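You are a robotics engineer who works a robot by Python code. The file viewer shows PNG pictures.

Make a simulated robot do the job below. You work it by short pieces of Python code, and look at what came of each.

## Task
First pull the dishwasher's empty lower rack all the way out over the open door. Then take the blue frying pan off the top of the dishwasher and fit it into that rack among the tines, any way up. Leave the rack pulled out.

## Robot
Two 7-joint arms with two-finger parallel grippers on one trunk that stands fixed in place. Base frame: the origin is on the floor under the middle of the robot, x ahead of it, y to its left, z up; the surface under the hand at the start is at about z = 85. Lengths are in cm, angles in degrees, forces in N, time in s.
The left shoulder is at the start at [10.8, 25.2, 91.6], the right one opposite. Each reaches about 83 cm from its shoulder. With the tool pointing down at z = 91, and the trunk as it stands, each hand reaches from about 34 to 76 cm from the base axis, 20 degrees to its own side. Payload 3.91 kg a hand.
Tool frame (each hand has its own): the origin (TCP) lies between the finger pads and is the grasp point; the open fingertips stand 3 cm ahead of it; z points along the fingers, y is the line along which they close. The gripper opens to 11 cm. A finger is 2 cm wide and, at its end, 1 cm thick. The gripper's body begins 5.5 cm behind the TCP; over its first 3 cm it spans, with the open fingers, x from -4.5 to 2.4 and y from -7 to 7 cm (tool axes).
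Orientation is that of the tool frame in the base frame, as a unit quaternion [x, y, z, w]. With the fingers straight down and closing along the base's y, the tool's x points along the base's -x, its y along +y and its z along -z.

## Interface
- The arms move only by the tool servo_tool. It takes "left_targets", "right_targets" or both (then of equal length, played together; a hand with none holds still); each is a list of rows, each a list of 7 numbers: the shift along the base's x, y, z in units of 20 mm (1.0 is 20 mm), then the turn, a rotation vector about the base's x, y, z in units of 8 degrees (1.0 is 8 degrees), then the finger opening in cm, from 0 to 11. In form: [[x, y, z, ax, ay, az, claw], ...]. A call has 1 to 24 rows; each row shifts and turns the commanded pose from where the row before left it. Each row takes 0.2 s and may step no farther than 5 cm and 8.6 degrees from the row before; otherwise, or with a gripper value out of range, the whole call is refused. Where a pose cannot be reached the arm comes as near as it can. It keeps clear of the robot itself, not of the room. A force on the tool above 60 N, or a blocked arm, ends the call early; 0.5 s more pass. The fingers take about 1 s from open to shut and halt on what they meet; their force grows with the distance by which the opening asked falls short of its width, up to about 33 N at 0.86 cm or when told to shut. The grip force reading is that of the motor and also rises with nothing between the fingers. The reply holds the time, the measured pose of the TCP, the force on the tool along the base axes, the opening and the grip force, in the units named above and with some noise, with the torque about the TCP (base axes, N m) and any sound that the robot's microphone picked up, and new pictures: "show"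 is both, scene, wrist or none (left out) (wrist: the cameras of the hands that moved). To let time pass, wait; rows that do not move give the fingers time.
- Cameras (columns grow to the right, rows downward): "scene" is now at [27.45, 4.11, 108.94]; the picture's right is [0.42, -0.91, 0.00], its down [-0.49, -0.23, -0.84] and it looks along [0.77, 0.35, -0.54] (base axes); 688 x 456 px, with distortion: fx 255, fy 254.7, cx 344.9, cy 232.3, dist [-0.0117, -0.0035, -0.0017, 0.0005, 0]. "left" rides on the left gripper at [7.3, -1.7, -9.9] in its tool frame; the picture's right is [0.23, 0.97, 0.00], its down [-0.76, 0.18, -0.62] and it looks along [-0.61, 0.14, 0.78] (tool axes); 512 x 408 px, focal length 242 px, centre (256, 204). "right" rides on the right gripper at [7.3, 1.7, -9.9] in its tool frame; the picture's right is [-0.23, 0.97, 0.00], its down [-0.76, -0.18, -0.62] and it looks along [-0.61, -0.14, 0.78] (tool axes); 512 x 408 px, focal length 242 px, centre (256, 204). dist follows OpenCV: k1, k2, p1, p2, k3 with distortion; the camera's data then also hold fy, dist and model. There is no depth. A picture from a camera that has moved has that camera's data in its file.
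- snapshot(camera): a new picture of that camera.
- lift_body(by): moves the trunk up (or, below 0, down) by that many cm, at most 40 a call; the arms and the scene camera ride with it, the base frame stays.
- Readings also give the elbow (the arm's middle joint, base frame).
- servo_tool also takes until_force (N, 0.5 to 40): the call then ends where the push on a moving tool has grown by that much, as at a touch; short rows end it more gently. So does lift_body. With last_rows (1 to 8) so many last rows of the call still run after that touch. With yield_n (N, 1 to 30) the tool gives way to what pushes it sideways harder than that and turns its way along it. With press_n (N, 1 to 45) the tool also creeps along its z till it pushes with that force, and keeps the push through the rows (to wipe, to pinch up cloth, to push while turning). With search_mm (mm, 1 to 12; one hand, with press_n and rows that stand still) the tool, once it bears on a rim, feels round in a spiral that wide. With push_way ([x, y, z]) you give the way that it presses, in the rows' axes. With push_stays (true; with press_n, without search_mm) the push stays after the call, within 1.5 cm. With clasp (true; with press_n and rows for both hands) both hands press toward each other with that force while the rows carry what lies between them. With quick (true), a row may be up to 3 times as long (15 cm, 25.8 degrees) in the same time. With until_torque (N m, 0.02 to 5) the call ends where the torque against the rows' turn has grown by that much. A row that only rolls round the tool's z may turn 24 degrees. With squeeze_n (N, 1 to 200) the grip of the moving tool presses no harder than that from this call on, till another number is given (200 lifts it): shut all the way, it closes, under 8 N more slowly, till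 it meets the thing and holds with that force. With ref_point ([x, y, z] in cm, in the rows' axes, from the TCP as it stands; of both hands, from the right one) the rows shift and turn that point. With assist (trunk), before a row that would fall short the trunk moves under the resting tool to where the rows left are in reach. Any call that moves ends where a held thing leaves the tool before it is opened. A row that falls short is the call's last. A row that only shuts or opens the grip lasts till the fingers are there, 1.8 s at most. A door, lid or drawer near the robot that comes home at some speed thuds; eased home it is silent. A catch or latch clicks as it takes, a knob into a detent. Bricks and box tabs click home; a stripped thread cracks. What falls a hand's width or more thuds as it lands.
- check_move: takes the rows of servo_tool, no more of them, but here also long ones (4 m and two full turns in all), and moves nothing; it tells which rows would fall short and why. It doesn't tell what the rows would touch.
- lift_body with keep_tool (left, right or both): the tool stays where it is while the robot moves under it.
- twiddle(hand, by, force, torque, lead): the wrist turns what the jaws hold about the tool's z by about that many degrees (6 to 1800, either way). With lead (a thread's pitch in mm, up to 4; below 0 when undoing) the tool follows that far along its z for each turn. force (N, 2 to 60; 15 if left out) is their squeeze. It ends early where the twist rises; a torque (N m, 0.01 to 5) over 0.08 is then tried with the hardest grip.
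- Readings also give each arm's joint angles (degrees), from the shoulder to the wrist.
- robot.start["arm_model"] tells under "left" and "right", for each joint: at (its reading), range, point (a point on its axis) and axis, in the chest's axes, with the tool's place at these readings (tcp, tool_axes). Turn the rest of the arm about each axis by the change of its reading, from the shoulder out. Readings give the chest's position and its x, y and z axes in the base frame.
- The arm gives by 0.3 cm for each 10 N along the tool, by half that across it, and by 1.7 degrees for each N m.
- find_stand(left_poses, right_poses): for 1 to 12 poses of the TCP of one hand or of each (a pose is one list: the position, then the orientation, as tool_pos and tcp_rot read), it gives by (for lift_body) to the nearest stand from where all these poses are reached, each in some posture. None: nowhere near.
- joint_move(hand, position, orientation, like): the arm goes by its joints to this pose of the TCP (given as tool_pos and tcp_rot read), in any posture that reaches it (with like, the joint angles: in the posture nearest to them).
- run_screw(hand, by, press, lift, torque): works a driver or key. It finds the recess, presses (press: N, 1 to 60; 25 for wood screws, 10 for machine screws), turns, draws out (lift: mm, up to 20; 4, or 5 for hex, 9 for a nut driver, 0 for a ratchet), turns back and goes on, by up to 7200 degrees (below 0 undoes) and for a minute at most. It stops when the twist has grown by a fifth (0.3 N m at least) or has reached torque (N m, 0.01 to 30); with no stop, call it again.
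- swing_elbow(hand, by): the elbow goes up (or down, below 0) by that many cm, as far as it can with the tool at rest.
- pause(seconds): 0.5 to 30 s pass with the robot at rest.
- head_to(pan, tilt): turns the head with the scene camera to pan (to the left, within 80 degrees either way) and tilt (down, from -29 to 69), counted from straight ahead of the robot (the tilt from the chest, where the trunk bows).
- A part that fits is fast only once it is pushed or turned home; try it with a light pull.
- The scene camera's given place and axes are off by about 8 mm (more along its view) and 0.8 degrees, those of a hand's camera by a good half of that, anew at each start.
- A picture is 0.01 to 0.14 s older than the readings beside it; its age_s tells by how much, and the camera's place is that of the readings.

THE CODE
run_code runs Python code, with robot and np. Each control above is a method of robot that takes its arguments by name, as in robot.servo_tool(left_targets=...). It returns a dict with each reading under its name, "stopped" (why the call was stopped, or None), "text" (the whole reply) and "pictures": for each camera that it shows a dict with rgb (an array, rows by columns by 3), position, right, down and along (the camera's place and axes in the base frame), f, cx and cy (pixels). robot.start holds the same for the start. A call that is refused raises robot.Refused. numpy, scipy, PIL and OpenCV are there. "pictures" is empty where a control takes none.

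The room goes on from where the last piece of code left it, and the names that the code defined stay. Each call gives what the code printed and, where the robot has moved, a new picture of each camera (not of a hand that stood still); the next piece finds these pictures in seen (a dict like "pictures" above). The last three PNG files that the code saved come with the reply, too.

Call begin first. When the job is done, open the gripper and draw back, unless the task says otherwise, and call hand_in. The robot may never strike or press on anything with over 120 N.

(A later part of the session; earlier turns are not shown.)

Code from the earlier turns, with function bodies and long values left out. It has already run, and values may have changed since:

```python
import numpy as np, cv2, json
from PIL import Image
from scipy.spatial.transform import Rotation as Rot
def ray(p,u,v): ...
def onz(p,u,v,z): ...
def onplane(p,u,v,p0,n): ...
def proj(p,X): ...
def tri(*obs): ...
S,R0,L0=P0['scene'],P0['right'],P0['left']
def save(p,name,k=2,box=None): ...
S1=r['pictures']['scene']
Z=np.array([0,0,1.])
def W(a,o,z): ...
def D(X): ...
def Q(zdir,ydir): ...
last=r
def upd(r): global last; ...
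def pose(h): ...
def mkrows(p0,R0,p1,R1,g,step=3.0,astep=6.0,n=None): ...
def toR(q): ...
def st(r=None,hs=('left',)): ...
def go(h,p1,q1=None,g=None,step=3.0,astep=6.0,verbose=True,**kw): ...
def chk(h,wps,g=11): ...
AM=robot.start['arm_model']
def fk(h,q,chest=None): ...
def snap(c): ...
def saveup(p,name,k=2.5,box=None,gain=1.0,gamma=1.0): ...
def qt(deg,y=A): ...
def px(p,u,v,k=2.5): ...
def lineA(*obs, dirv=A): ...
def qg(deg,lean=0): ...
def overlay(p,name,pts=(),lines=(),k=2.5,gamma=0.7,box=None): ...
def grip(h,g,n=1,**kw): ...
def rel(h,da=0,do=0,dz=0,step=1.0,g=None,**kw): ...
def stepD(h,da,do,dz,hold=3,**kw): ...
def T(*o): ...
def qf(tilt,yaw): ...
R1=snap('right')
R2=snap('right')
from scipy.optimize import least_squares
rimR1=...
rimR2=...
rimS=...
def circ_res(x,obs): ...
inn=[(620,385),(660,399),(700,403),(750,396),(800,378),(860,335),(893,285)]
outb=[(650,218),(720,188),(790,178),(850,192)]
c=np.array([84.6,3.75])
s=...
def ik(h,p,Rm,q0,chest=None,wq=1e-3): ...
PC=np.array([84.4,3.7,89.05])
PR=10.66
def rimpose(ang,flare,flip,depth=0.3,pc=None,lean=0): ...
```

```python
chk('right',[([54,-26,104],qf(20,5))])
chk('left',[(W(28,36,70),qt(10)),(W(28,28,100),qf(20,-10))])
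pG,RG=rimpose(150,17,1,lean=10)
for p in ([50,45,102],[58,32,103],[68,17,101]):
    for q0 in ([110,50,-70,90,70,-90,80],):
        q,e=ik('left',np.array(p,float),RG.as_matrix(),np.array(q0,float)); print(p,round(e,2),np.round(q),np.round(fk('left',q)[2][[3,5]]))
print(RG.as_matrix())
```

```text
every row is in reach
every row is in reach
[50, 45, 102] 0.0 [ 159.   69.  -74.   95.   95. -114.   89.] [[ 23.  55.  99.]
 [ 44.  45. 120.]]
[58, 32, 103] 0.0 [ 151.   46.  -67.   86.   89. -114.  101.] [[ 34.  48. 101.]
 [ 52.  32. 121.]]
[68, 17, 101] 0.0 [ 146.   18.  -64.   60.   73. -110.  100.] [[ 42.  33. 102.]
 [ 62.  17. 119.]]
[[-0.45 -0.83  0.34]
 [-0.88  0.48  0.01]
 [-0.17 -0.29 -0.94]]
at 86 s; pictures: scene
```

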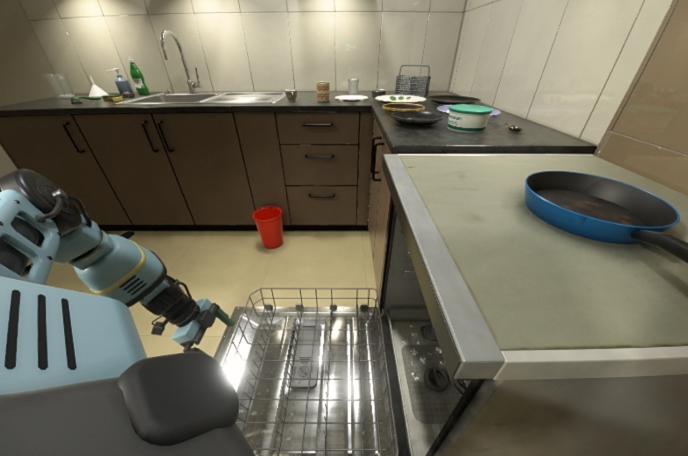

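```python
go('right',[54,-26,104],qf(20,5))
go('left',W(28,38,70),qt(10))
go('left',W(28,30,98),qf(20,-10))
```

```text
right pos [ 53.82 -25.74 104.14] D [-15.85 -30.45 104.14] zdirD [ 0.26 -0.22 -0.94] ydirD [ 0.65  0.76 -0.  ]
   F(a,o,z) [-0.35  0.21 -0.5 ] T [0.0, 0.01, 0.0] w 10.96 gf 0.0 q [162.7, 46.1, -79.6, 95.1, -78.1, 107.1, -132.6] elbowD [-46.48 -29.95 105.06]
   t 87.4 stopped None ["right joints allow a turn about the tool's z of: [300.0, -40.0]"]
left pos [36.22 53.61 70.01] D [27.81 38.11 70.01] zdirD [ 0.01 -0.17 -0.98] ydirD [ 1.   -0.    0.01]
   F(a,o,z) [ 0.07 -0.49  0.2 ] T [-0.02, 0.0, 0.01] w 11.0 gf 0.1 q [18.7, 146.7, -45.0, 117.2, 9.8, 25.7, 72.4] elbowD [ 12.52  41.97 115.44]
   t 89.6 stopped None ["left joints allow a turn about the tool's z of: [310.0, -100.0]"]
left pos [42.34 47.81 97.94] D [28.04 29.68 97.94] zdirD [ 0.19 -0.28 -0.94] ydirD [ 0.82  0.58 -0.  ]
   F(a,o,z) [ 0.07 -0.78 -0.1 ] T [-0.02, -0.02, -0.01] w 11.0 gf 0.1 q [57.1, 147.0, -19.9, 108.4, -30.4, 61.8, 162.5] elbowD [ -0.18  53.03 118.49]
   t 92.2 stopped None ["left joints allow a turn about the tool's z of: [360.0, -10.0]"]
at 92 s; pictures: scene, right, left
```

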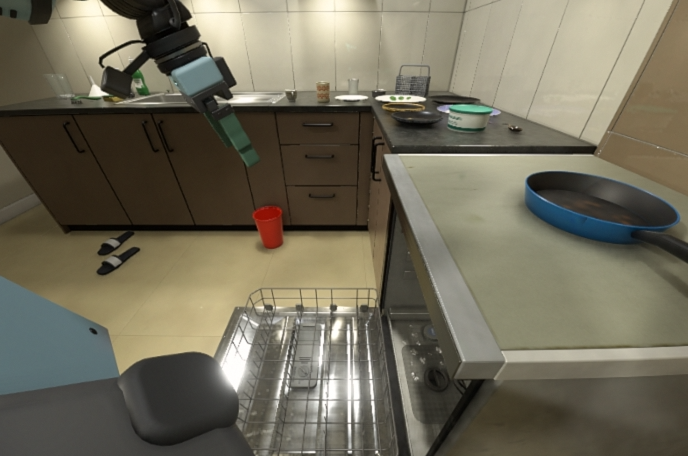

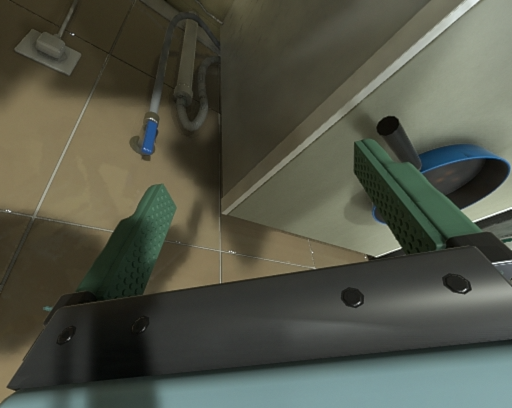

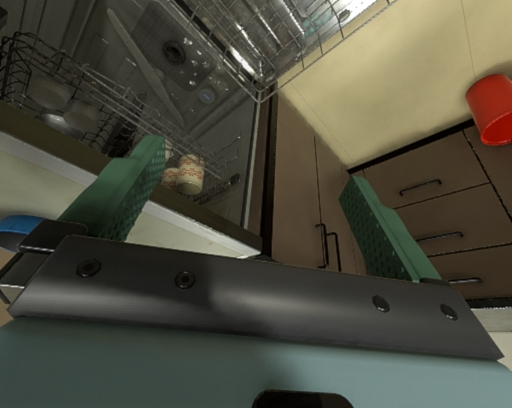

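```python
qc=np.array(last['left_joint angles'])
pT=np.array([44,50,98.])
for q0 in ([120,80,-60,100,90,-105,80],[120,80,-60,100,-90,105,-100],[80,110,-20,100,-60,90,-150]):
    q,e=ik('left',pT,RG.as_matrix(),np.array(q0,float)); print(round(e,2),np.round(q))
    for s in np.linspace(0,1,7):
        t,T_,pts=fk('left',qc+(q-qc)*s); print('    tcpD',D(t),'wristD',D(pts[5]),'elbow',pts[3])
```

```text
0.0 [ 149.   83.  -64.  105.   96. -114.   84.]
    tcpD [28.12 29.91 97.93] wristD [ 24.54  35.18 115.83] elbow [  5.62  44.36 118.52]
    tcpD [ 33.36  27.38 106.98] wristD [ 25.03  42.63 114.66] elbow [  0.76  49.33 112.54]
    tcpD [ 39.64  33.66 114.67] wristD [ 26.04  46.63 111.9 ] elbow [ -0.84  53.38 105.55]
    tcpD [ 45.2   40.95 112.73] wristD [ 27.47  46.93 109.5 ] elbow [ 0.85 56.36 99.13]
    tcpD [ 46.7   40.46 104.47] wristD [ 28.63  44.18 109.02] elbow [ 5.18 58.16 94.68]
    tcpD [41.22 33.96 98.27] wristD [ 28.51  39.57 111.23] elbow [10.93 58.75 93.16]
    tcpD [30.76 30.05 98.  ] wristD [ 26.16  34.48 115.89] elbow [16.59 58.11 94.86]
0.0 [149.  83. -65. 105. -84. 114. -96.]
    tcpD [28.12 29.91 97.93] wristD [ 24.54  35.18 115.83] elbow [  5.62  44.36 118.52]
    tcpD [27.99 36.06 97.08] wristD [ 25.03  42.64 114.66] elbow [  0.76  49.33 112.54]
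    tcpD [28.04 39.07 94.59] wristD [ 26.04  46.64 111.9 ] elbow [ -0.85  53.38 105.55]
    tcpD [28.61 39.03 92.26] wristD [ 27.47  46.94 109.49] elbow [ 0.85 56.36 99.12]
    tcpD [29.57 36.75 91.56] wristD [ 28.63  44.19 109.02] elbow [ 5.18 58.16 94.67]
    tcpD [30.51 33.37 93.38] wristD [ 28.52  39.57 111.22] elbow [10.92 58.75 93.15]
    tcpD [30.76 30.05 98.  ] wristD [ 26.16  34.48 115.89] elbow [16.59 58.11 94.86]
0.0 [  59.  127.   -5.  105.  -56.   76. -109.]
    tcpD [28.12 29.91 97.93] wristD [ 24.54  35.18 115.83] elbow [  5.62  44.36 118.52]
    tcpD [28.34 29.82 97.75] wristD [ 24.89  34.88 115.73] elbow [  5.81  45.85 117.45]
    tcpD [28.66 29.77 97.66] wristD [ 25.19  34.65 115.69] elbow [  6.03  47.28 116.3 ]
    tcpD [29.06 29.76 97.65] wristD [ 25.46  34.48 115.69] elbow [  6.28  48.63 115.08]
    tcpD [29.55 29.81 97.7 ] wristD [ 25.71  34.4  115.73] elbow [  6.56  49.92 113.8 ]
    tcpD [30.12 29.9  97.82] wristD [ 25.94  34.4  115.8 ] elbow [  6.88  51.12 112.45]
    tcpD [30.76 30.05 98.  ] wristD [ 26.16  34.48 115.89] elbow [  7.23  52.25 111.05]
at 92 s; pictures: none, as the robot has not moved
```

```python
pT=np.array([45,50,94.])
q,e=ik('left',pT,RG.as_matrix(),np.array([120,80,-60,100,90,-105,80.])); print(np.round(q),e)
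try:
    r=upd(robot.joint_move(hand='left',position=[float(v) for v in pT],orientation=[float(v) for v in RG.as_quat()],like=[float(v) for v in q])); st(r)
    zR=RG.as_matrix()[:,2]
    chk('left',[([56,32,99],RG),(pG-10*zR,RG),(pG,RG)])
except robot.Refused as ex: print('refused',ex)
```

```text
[ 129.   86.  -51.  109.   94. -108.   84.] 3.946904816754257e-05
left pos [45.04 50.01 94.14] D [31.5  29.32 94.14] zdirD [ 0.24 -0.23 -0.94] ydirD [-0.25  0.92 -0.29]
   F(a,o,z) [ 0.21 -1.77  1.3 ] T [-0.03, 0.1, -0.02] w 11.0 gf 0.1 q [106.9, 85.0, -28.6, 108.8, 92.5, -108.7, 83.9] elbowD [16.26 56.   93.33]
   t 97.7 stopped None []
every row is in reach
at 98 s; pictures: scene, left
```

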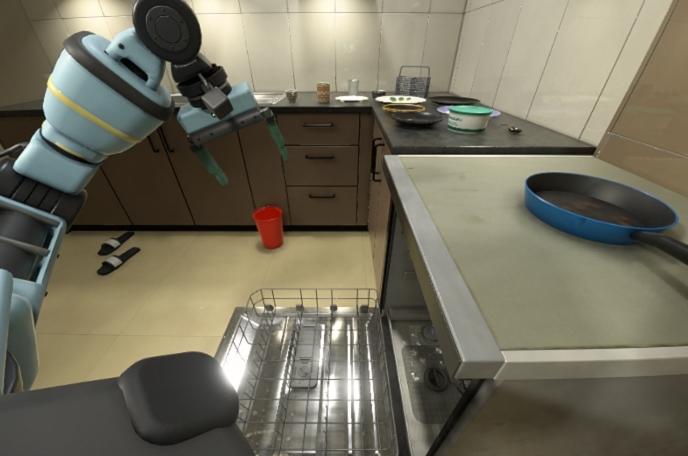

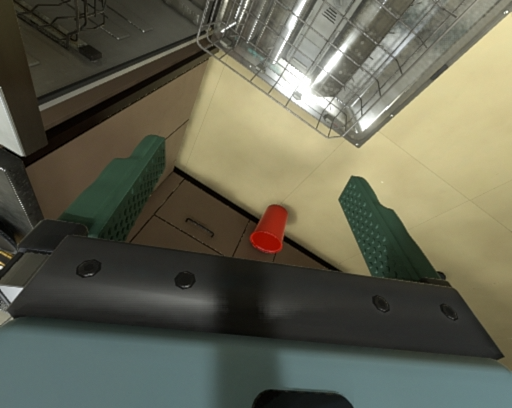

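```python
go('left',[56,32,99],RG)
go('left',[66,12,101],RG)
La=snap('left'); saveup(La,'la',2.5,gamma=0.8)
go('left',pG-10*zR,RG)
Lb=snap('left'); saveup(Lb,'lb',2.5,gamma=0.8)
```

```text
left pos [56.05 32.04 99.05] D [26.58  8.83 99.05] zdirD [ 0.24 -0.23 -0.94] ydirD [-0.25  0.93 -0.29]
   F(a,o,z) [0.07 0.21 0.1 ] T [-0.01, 0.0, 0.01] w 11.0 gf 0.0 q [146.3, 52.3, -66.5, 97.1, 90.2, -111.1, 105.6] elbowD [22.05 38.37 99.13]
   t 99.8 stopped None ["left joints allow a turn about the tool's z of: [270.0, -60.0]"]
left pos [ 65.91  12.   100.9 ] D [ 19.38 -12.31 100.9 ] zdirD [ 0.24 -0.24 -0.94] ydirD [-0.24  0.92 -0.29]
   F(a,o,z) [ 0.49 -0.21  0.3 ] T [0.0, 0.05, 0.03] w 11.0 gf 0.1 q [150.9, 16.1, -73.0, 64.3, 82.7, -106.1, 108.5] elbowD [ 15.89  18.94 103.43]
   t 101.9 stopped None ["left joints allow a turn about the tool's z of: [280.0, -60.0]"]
left pos [72.09  8.77 98.  ] D [ 21.47 -18.96  98.  ] zdirD [ 0.24 -0.23 -0.94] ydirD [-0.25  0.92 -0.29]
   F(a,o,z) [-0.71  0.28  0.6 ] T [0.02, -0.02, -0.02] w 11.0 gf 0.1 q [150.0, 3.0, -76.6, 39.5, 79.1, -98.7, 97.3] elbowD [ 10.88  12.98 103.24]
   t 102.9 stopped None ["left joints allow a turn about the tool's z of: [270.0, -70.0]"]
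at 103 s; pictures: scene, left, la.png, lb.png
```

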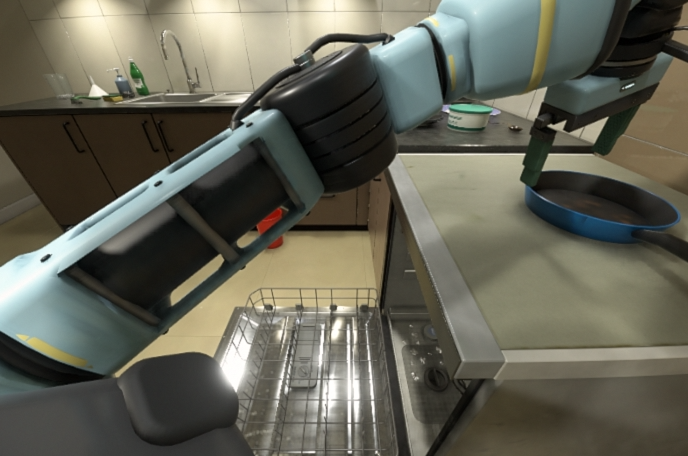

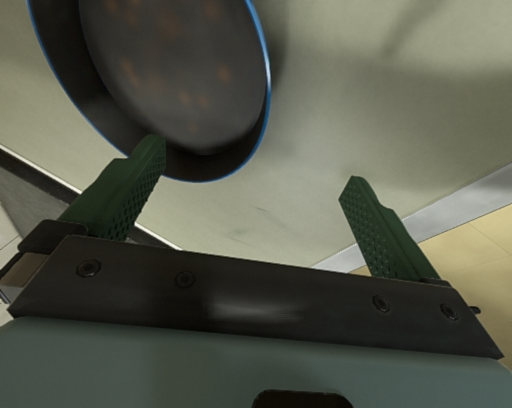

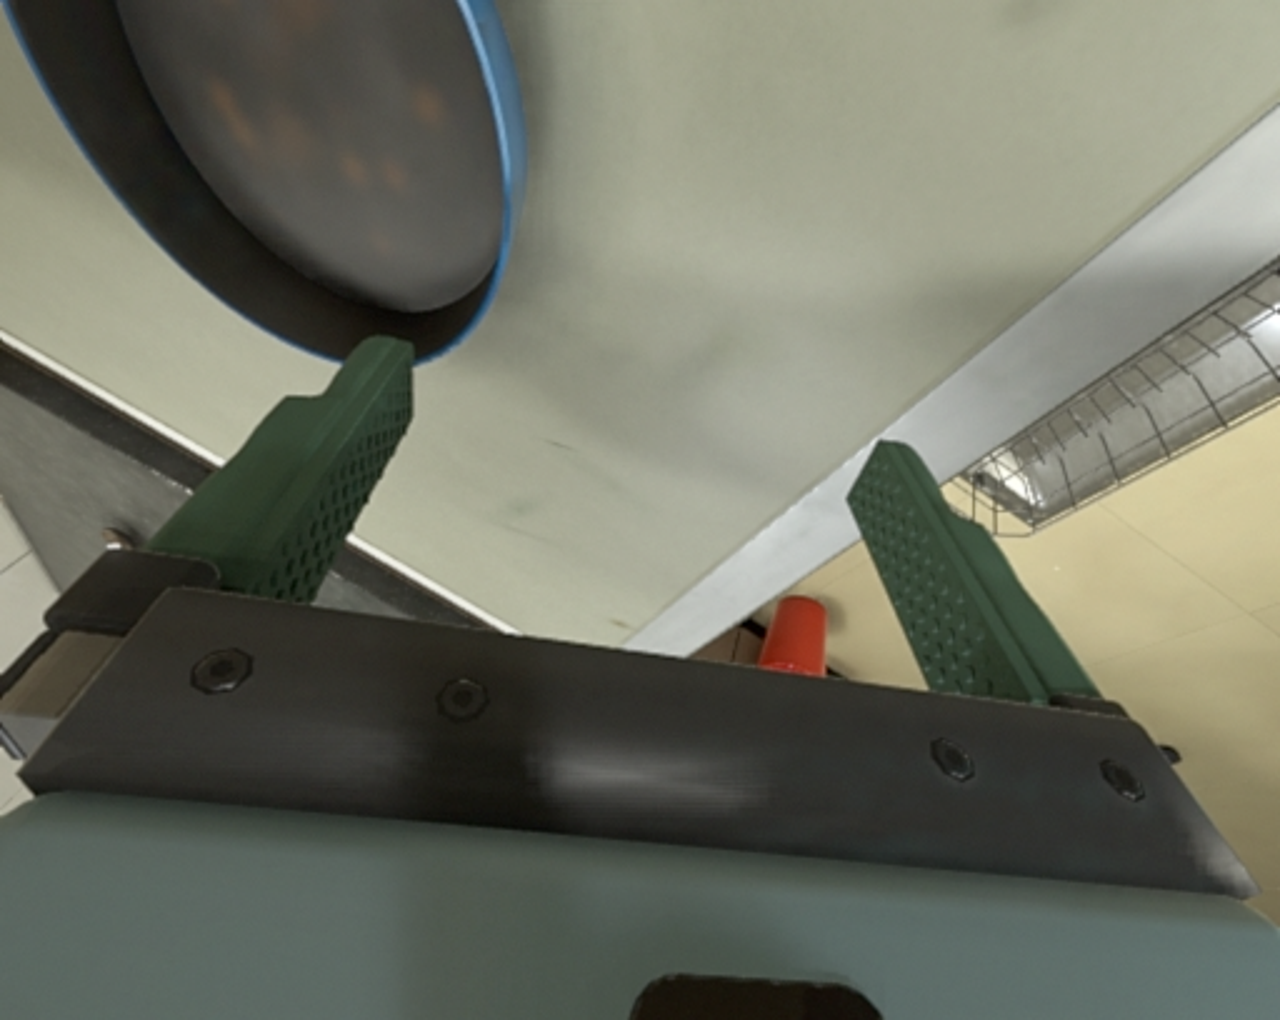

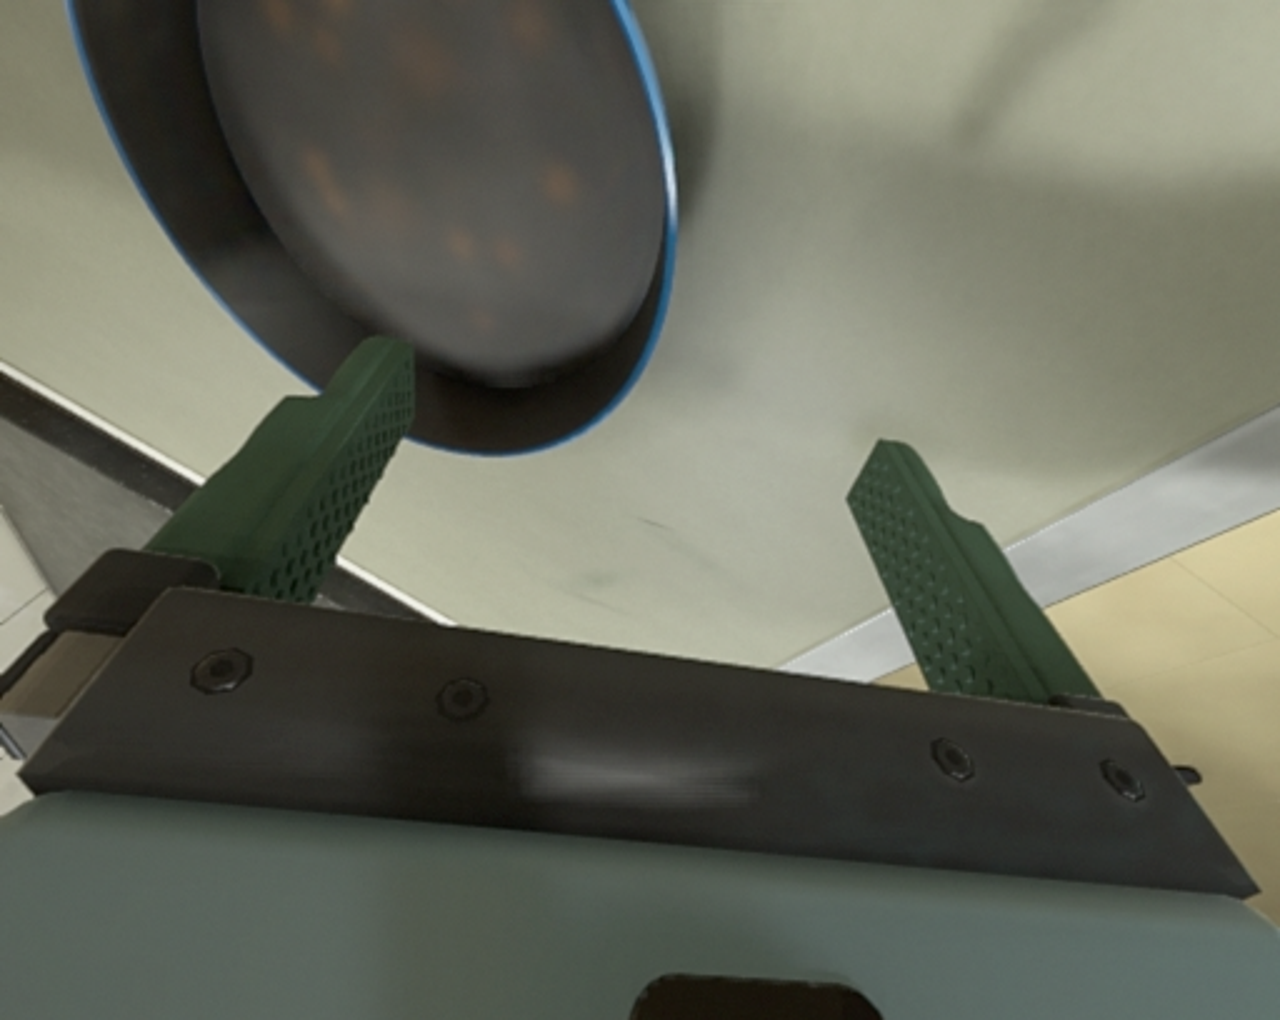

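```python
rimLa=[(8,5),(80,150),(160,247),(250,322),(320,356),(445,352),(485,310),(504,255),(507,190),(495,110),(465,8)]
rimLb=[(72,10),(100,112),(150,205),(220,300),(300,376),(430,446),(495,455),(560,441),(620,400),(660,325),(673,230),(660,120),(622,8)]
innLa=[(122,10),(150,100),(200,178),(270,250),(350,298),(410,312),(460,297)]
innLb=[(198,10),(212,110),(250,200),(310,283),(440,372),(510,388),(580,368),(635,310)]
for obs in ([(La,rimLa,2.5),(Lb,rimLb,2.5)],[(La,rimLa,2.5),(Lb,rimLb,2.5),(R1,rimR1,2.5),(R2,rimR2,2.5)],[(La,rimLa,2.5),(Lb,rimLb,2.5),(R1,rimR1,2.5),(R2,rimR2,2.5),(S1,rimS,2)]):
    s=least_squares(circ_res,[87,4,88,10.3],args=(obs,)); print(s.x,D(s.x[:3]),np.std(s.fun))
s=least_squares(lambda x:np.r_[circ_res(x[:4],[(La,rimLa,2.5),(Lb,rimLb,2.5)]),circ_res(np.array([x[0],x[1],85.3,x[4]]),[(La,innLa,2.5),(Lb,innLb,2.5)])],[85,4,89,10.7,9]);print(s.x,np.std(s.fun))
def circle(c,r,n=Z,m=60):
    n=np.array(n,float);u=np.cross(n,[0.3,0.5,0.81]);u/=np.linalg.norm(u);v=np.cross(n,u)
    t=np.linspace(0,2*np.pi,m); return np.array(c)+r*(np.outer(np.cos(t),u)+np.outer(np.sin(t),v))
overlay(Lb,'ob',pts=[pG],lines=[circle(s.x[:3],s.x[3]),circle([s.x[0],s.x[1],85.3],s.x[4])])
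```

```text
[83.37  3.59 89.33 10.38] [ 25.78 -30.6   89.33] 0.07878679355341434
[83.    3.41 89.85 10.2 ] [ 25.39 -30.47  89.85] 0.14442362890058824
[83.78  3.76 89.17 10.48] [ 26.19 -30.77  89.17] 0.21591644450247918
[83.96  3.57 88.77 10.71  9.36] 0.102876524579663
at 103 s; pictures: ob.png
```

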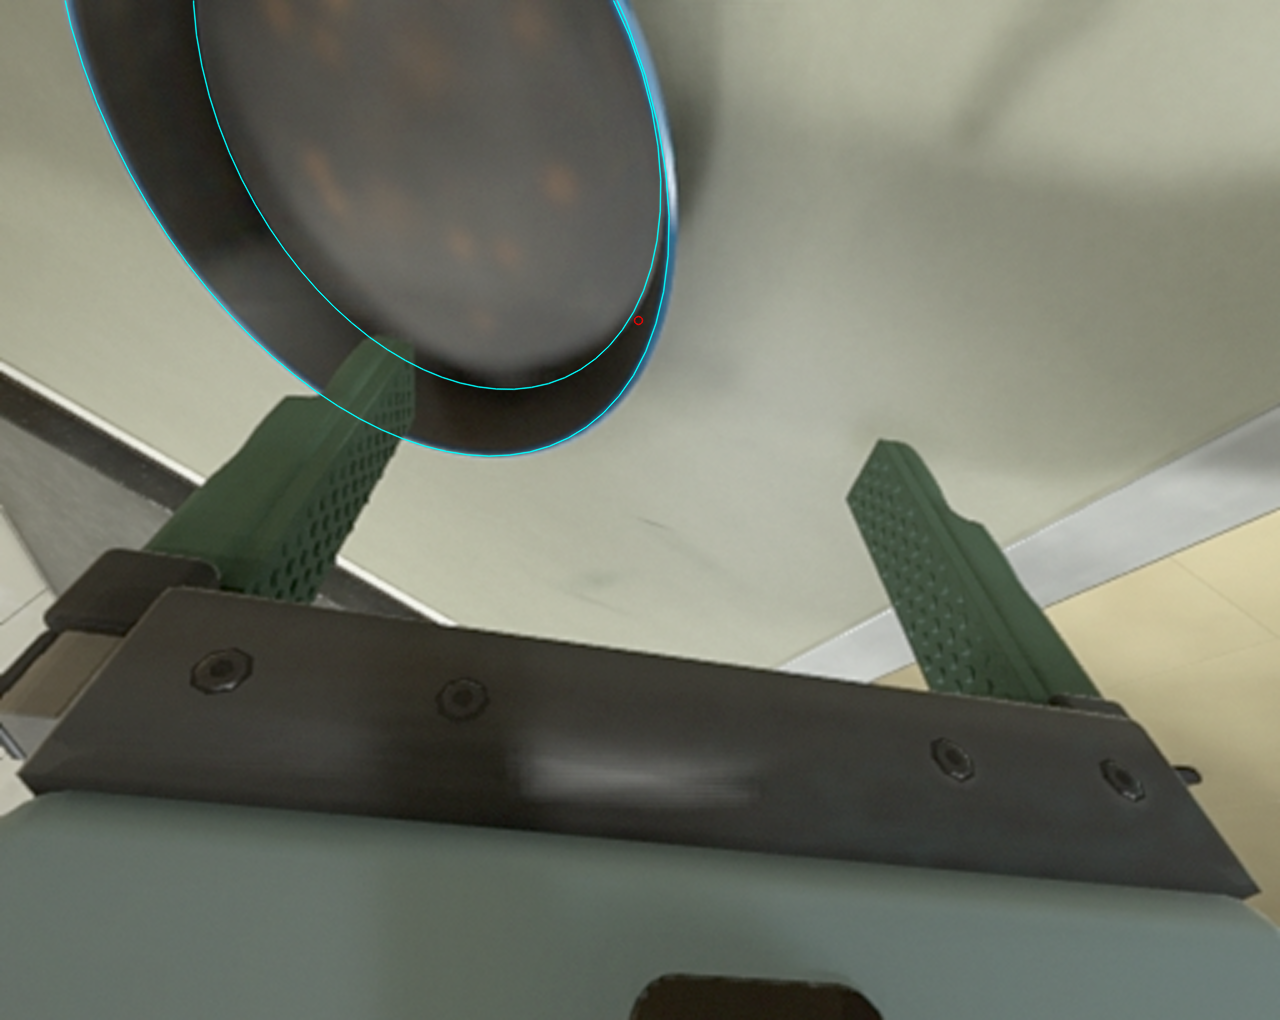

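```python
p,R=pose('left');M=R.as_matrix()
for t in ([1,-5.5,3],[-1,-5.5,3],[1,5.5,3],[-1,5.5,3]):
    print(t,(proj(Lb,p+M@np.array(t))+.5)*2.5-.5)
PC=np.array([83.7,3.6,89.0]);PR=10.55
pG,RG=rimpose(152,18,1,lean=8,depth=0.0); zR=RG.as_matrix()[:,2]
print(pG)
go('left',pG-4.2*zR,RG,g=3,step=1,until_force=5)
Lc=snap('left'); overlay(Lc,'oc',pts=[pG],lines=[circle(PC,PR)])
Sc=snap('scene'); saveup(Sc,'sc',5,box=(480,100,688,270))
```

```text
[1, -5.5, 3] [[403.66 334.68]]
[-1, -5.5, 3] [[404.75 412.39]]
[1, 5.5, 3] [[861.87 431.26]]
[-1, 5.5, 3] [[828.45 494.36]]
[74.52  8.48 89.  ]
left pos [72.98  8.57 93.13] D [ 21.96 -19.74  93.13] zdirD [ 0.22 -0.25 -0.94] ydirD [-0.28  0.91 -0.3 ]
   F(a,o,z) [ 0.07 -0.64  0.4 ] T [0.01, -0.01, -0.03] w 2.97 gf 0.1 q [144.4, 6.0, -76.0, 45.8, 77.4, -95.0, 101.9] elbowD [ 13.31  13.57 100.07]
   t 105.4 stopped None ["left joints allow a turn about the tool's z of: [270.0, -70.0]"]
at 105 s; pictures: scene, left, oc.png, sc.png
```

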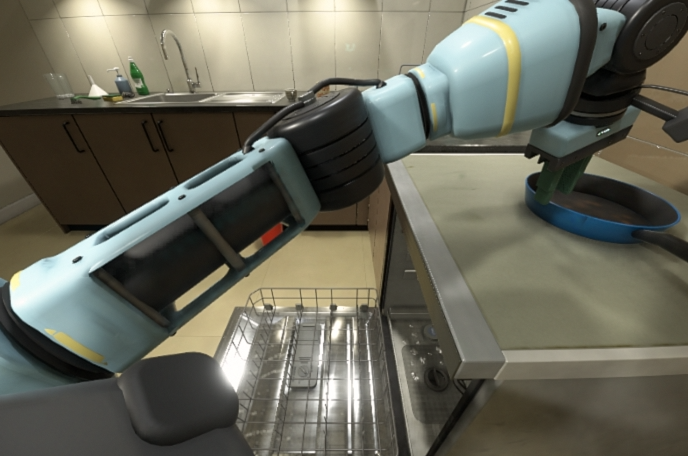

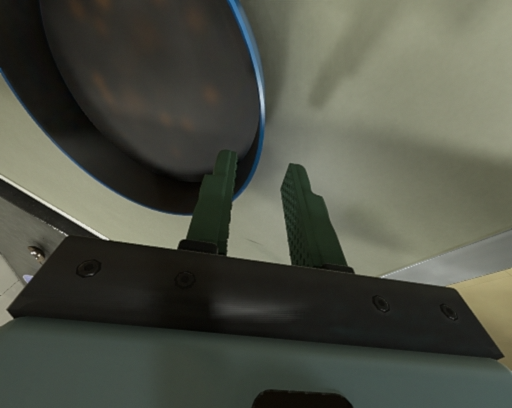

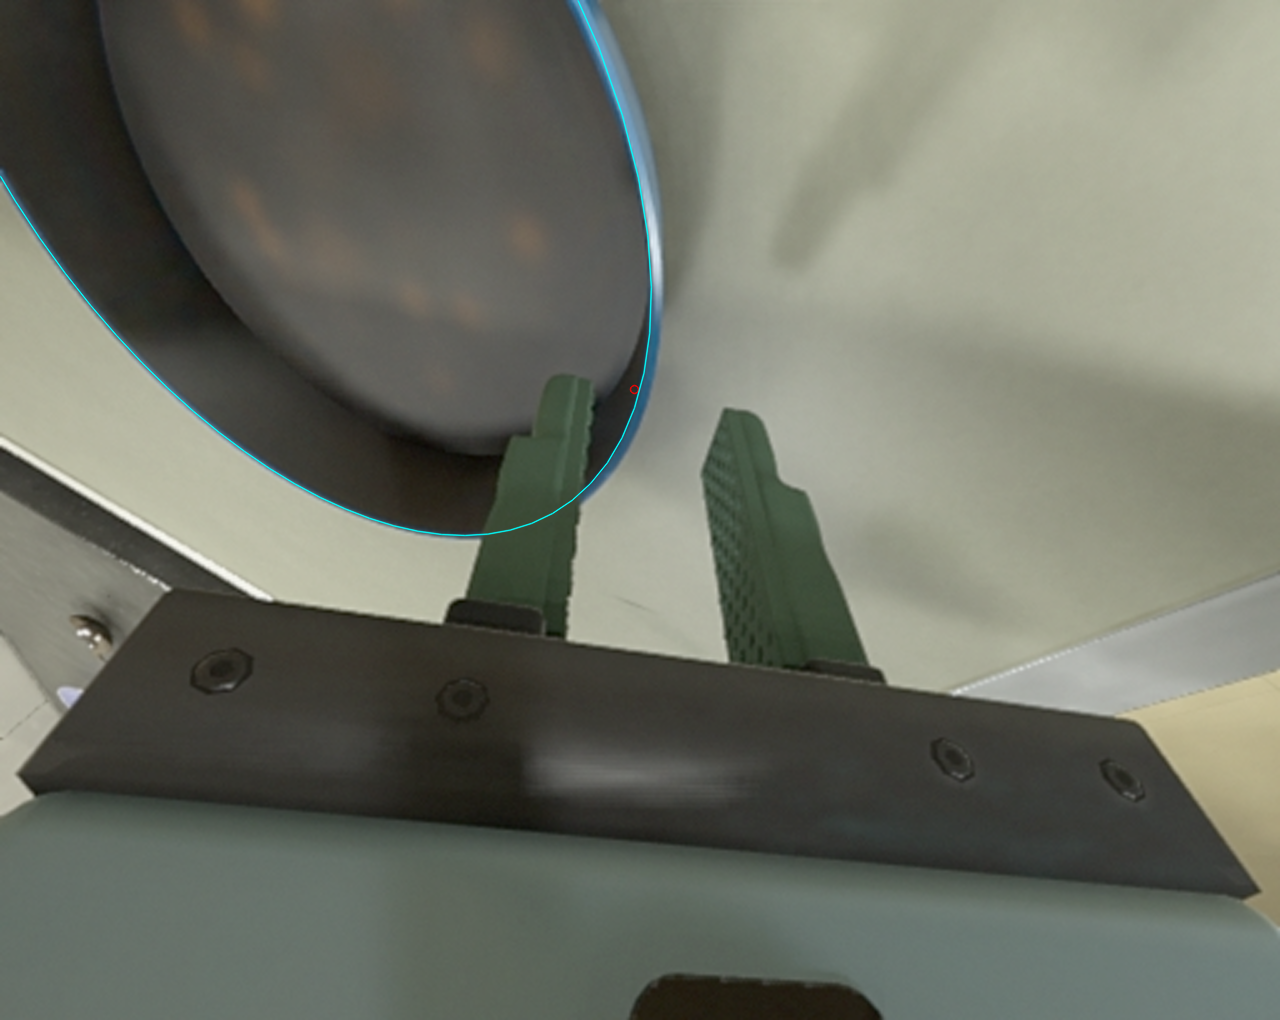

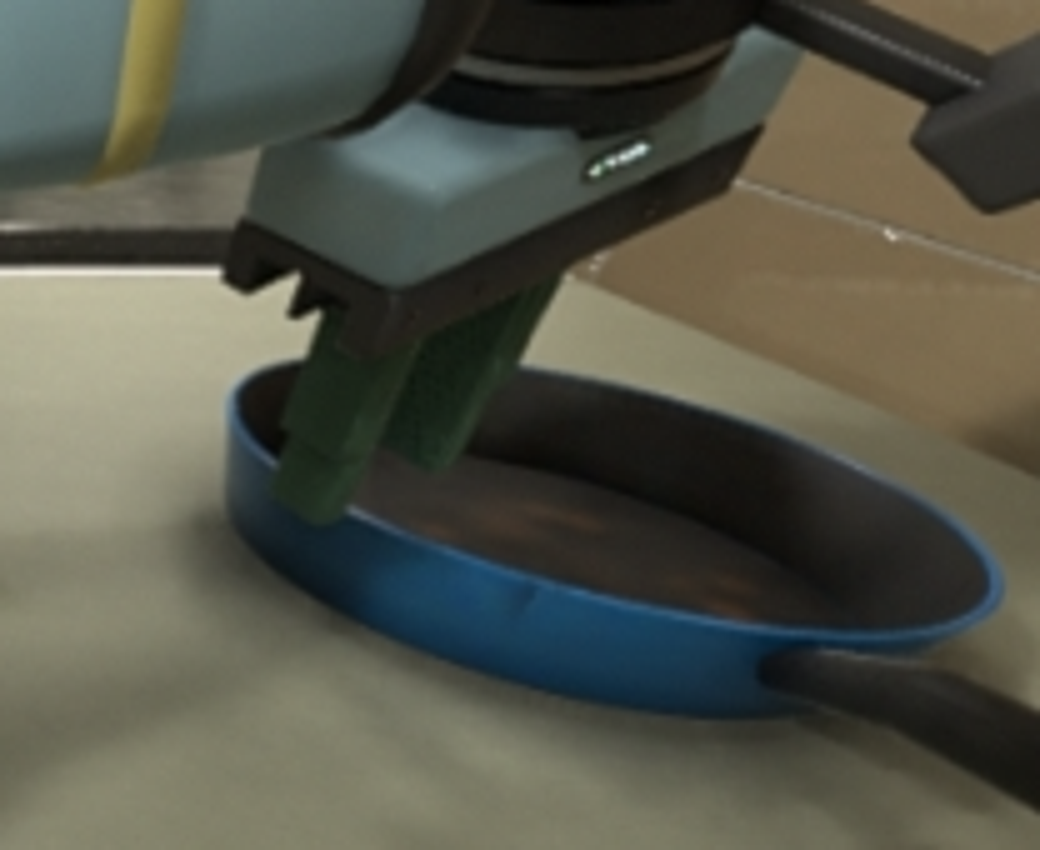

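```python
go('left',pG+0.2*zR,RG,g=2.6,step=0.4,until_force=3)
Ld=snap('left'); overlay(Ld,'od',pts=[pG],lines=[circle(PC,PR)])
Sd=snap('scene'); saveup(Sd,'sd',5,box=(480,100,688,270))
```

```text
left pos [74.49  8.65 88.72] D [ 23.08 -20.75  88.72] zdirD [ 0.22 -0.25 -0.94] ydirD [-0.28  0.91 -0.31]
   F(a,o,z) [ 0.07 -0.07  0.3 ] T [0.01, -0.01, 0.03] w 2.57 gf 0.1 q [139.5, 5.7, -77.4, 44.8, 75.5, -90.0, 101.2] elbowD [13.22 12.86 98.25]
   t 108.2 stopped None ["left joints allow a turn about the tool's z of: [270.0, -70.0]"]
at 108 s; pictures: scene, left, od.png, sd.png
```

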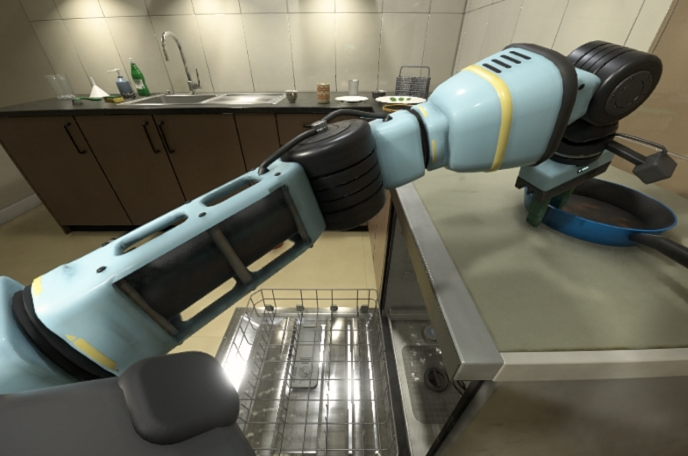

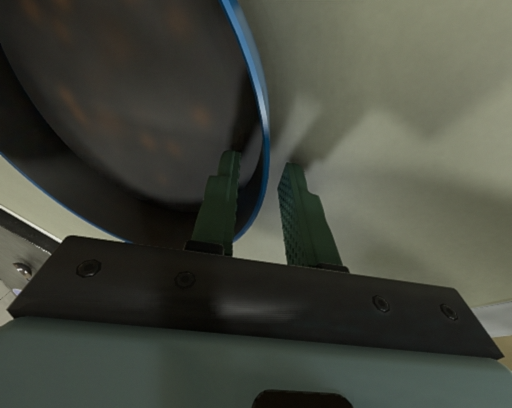

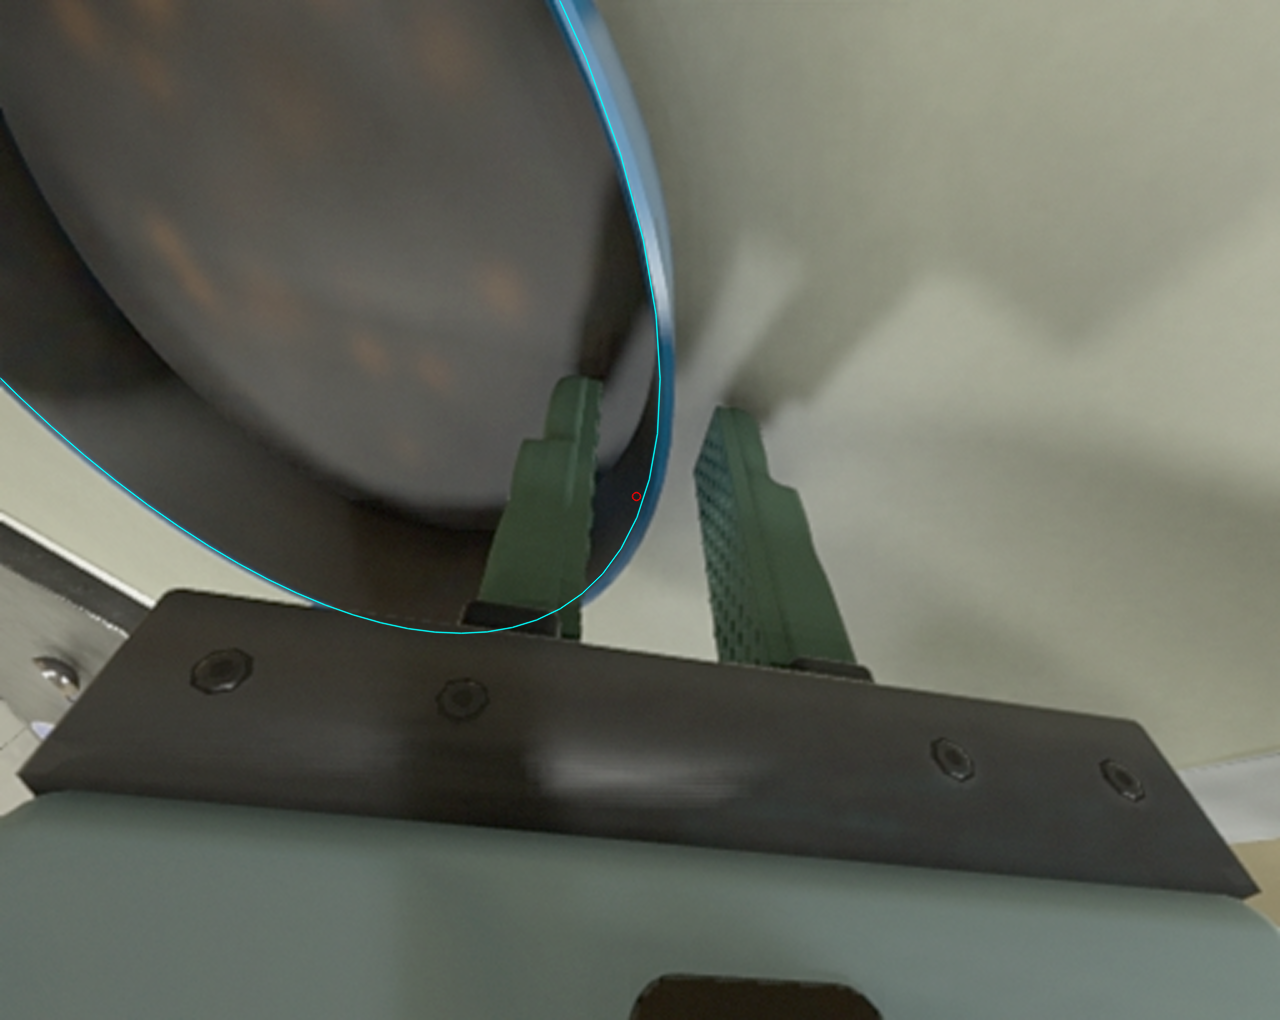

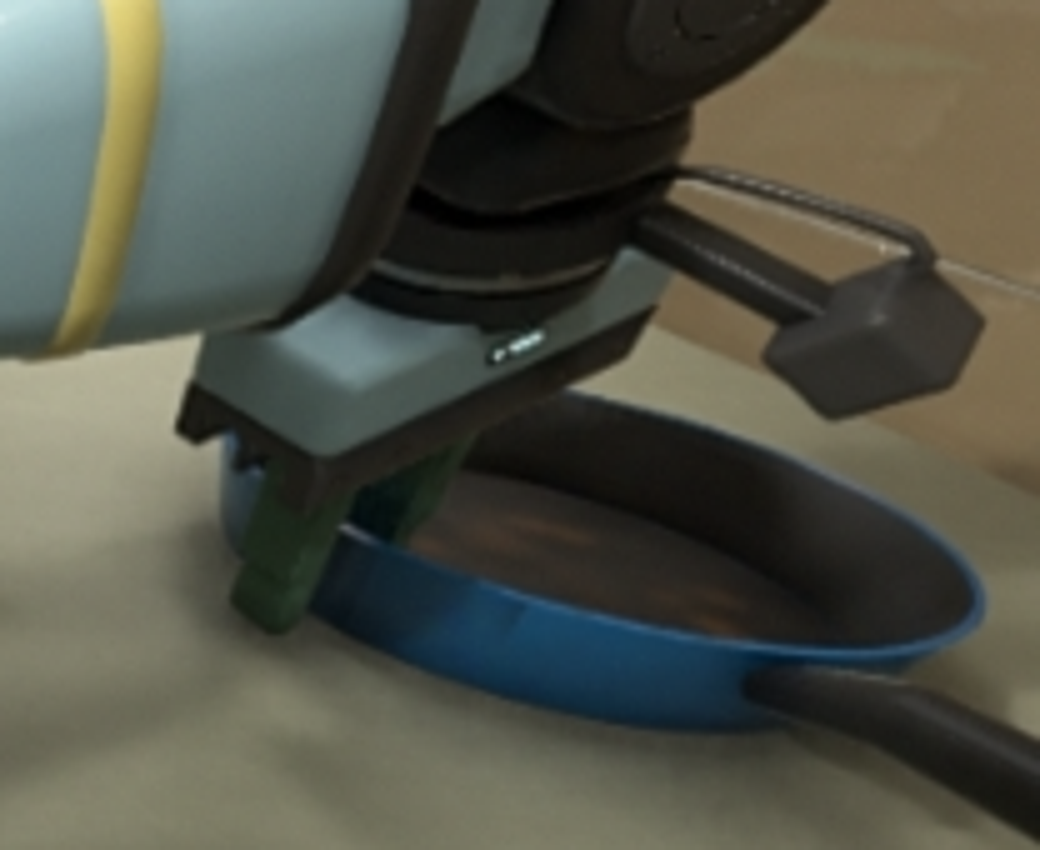

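```python
for nm,p,pts in [('Lb',Lb,[(560,185),(460,243),(507,250),(318,165)]),('Lc',Lc,[(525,238),(413,297),(467,310),(243,200)]),('Ld',Ld,[(500,290),(368,352),(432,368),(162,235)])]:
    print(nm,[onz(*px(p,u,v),85.3)[:2] for u,v in pts])
print(Sc['position'],Sd['position'],last['chest position'])
a=Sc['rgb'][100:300,440:688].astype(float);b=Sd['rgb'][100:300,440:688].astype(float)
im=np.stack([a.mean(2),b.mean(2),b.mean(2)],2)
Image.fromarray(np.clip(im*1.5,0,255).astype(np.uint8)).resize((248*4,200*4),Image.BICUBIC).save('diff.png')
Le=snap('left'); overlay(Le,'oe',pts=[pG],lines=[circle(PC,PR)])
```

```text
Lb [array([78.54,  5.08]), array([83.73,  6.25]), array([81.71,  6.85]), array([88.75,  2.37])]
Lc [array([78.61,  5.24]), array([83.74,  6.46]), array([81.74,  7.13]), array([88.97,  2.49])]
Ld [array([78.63,  5.21]), array([83.79,  6.41]), array([81.78,  7.05]), array([89.03,  2.43])]
[ 25.44   6.81 108.37] [ 25.22   6.82 109.05] [9.11, 0.07, 93.3]
at 108 s; pictures: diff.png, oe.png
```

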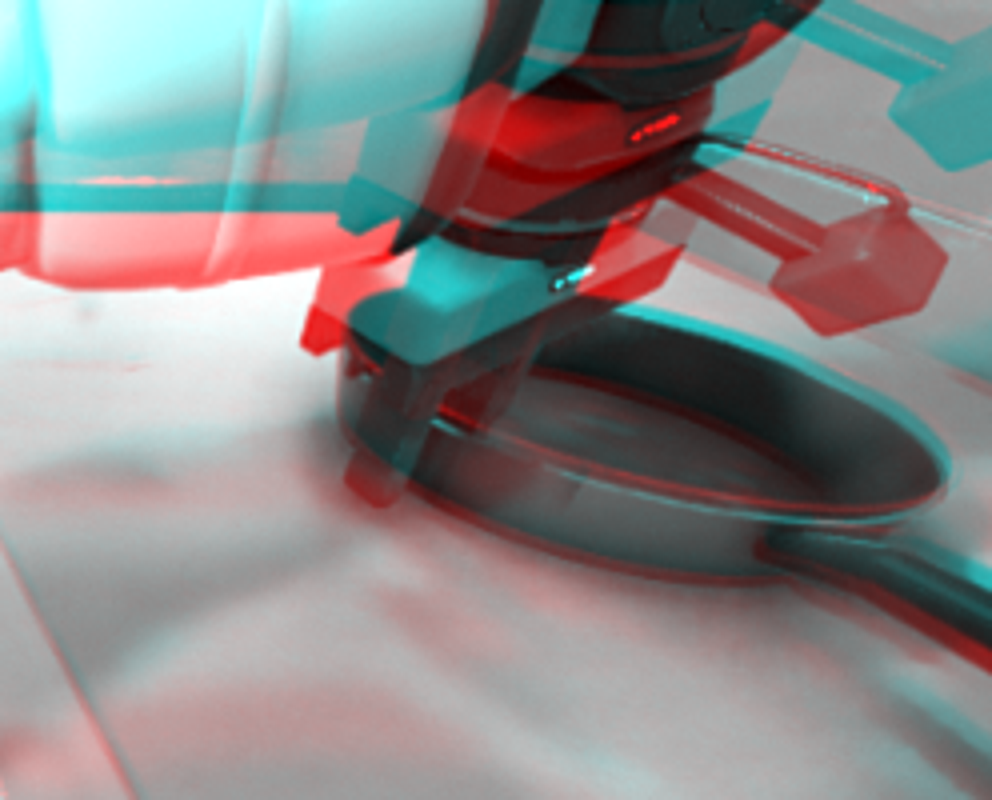

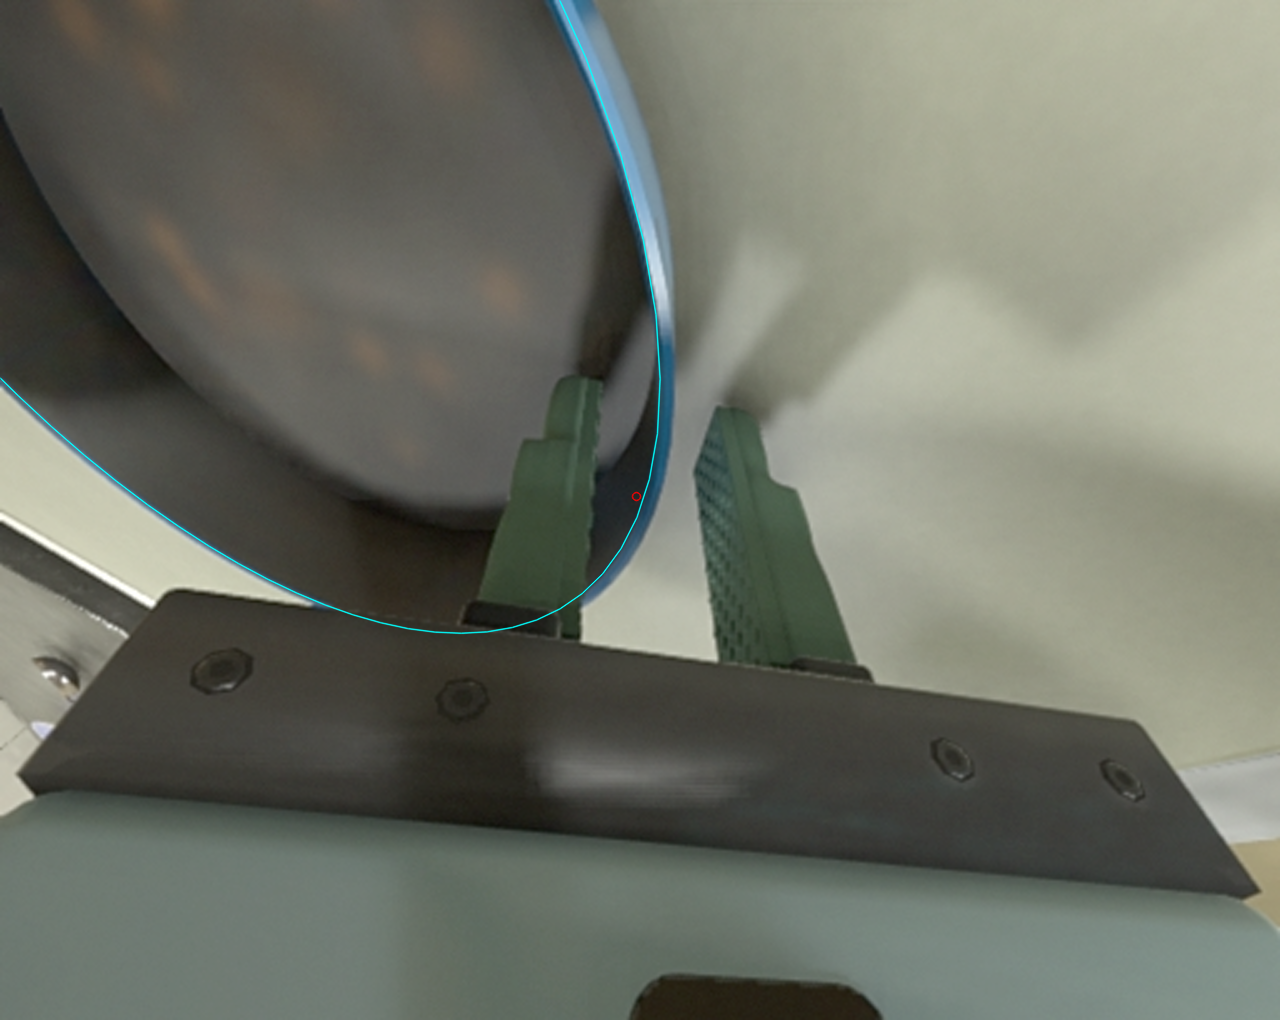

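```python
r0=upd(robot.pause(seconds=1.0)); st(r0)
grip('left',1.2,2)
grip('left',0.7,2)
grip('left',0,5)
Lf=snap('left'); overlay(Lf,'of',lines=[circle(PC,PR)])
```

```text
left pos [74.49  8.67 88.74] D [ 23.09 -20.73  88.74] zdirD [ 0.22 -0.25 -0.94] ydirD [-0.28  0.91 -0.31]
   F(a,o,z) [ 0.   -0.14 -0.5 ] T [0.01, 0.05, -0.01] w 2.57 gf 0.0 q [139.5, 5.7, -77.4, 44.8, 75.5, -90.0, 101.2] elbowD [13.22 12.86 98.25]
   t 109.2 stopped None []
left pos [74.49  8.68 88.74] D [ 23.1  -20.73  88.74] zdirD [ 0.22 -0.25 -0.94] ydirD [-0.28  0.91 -0.31]
   F(a,o,z) [0.28 0.71 1.1 ] T [0.01, -0.06, -0.01] w 1.2 gf 0.0 q [139.5, 5.7, -77.4, 44.8, 75.5, -90.0, 101.2] elbowD [13.22 12.86 98.25]
   t 110.0 stopped None ["left joints allow a turn about the tool's z of: [270.0, -70.0]"]
left pos [74.5   8.68 88.76] D [ 23.11 -20.73  88.76] zdirD [ 0.22 -0.25 -0.94] ydirD [-0.28  0.91 -0.31]
   F(a,o,z) [ 1.13 -0.57  0.9 ] T [0.01, 0.0, -0.01] w 0.71 gf 0.7 q [139.6, 5.7, -77.4, 44.7, 75.5, -90.0, 101.2] elbowD [13.22 12.86 98.25]
   t 110.8 stopped None ["left joints allow a turn about the tool's z of: [270.0, -70.0]"]
left pos [74.47  8.68 88.77] D [ 23.09 -20.71  88.77] zdirD [ 0.22 -0.25 -0.94] ydirD [-0.28  0.91 -0.31]
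   F(a,o,z) [ 0.14 -0.85  1.  ] T [0.16, 0.22, 0.01] w 0.48 gf 32.9 q [139.7, 5.3, -77.4, 44.1, 75.6, -90.3, 100.8] elbowD [13.29 12.86 98.29]
   t 112.3 stopped None ["left joints allow a turn about the tool's z of: [270.0, -70.0]"]
at 112 s; pictures: scene, left, of.png
```

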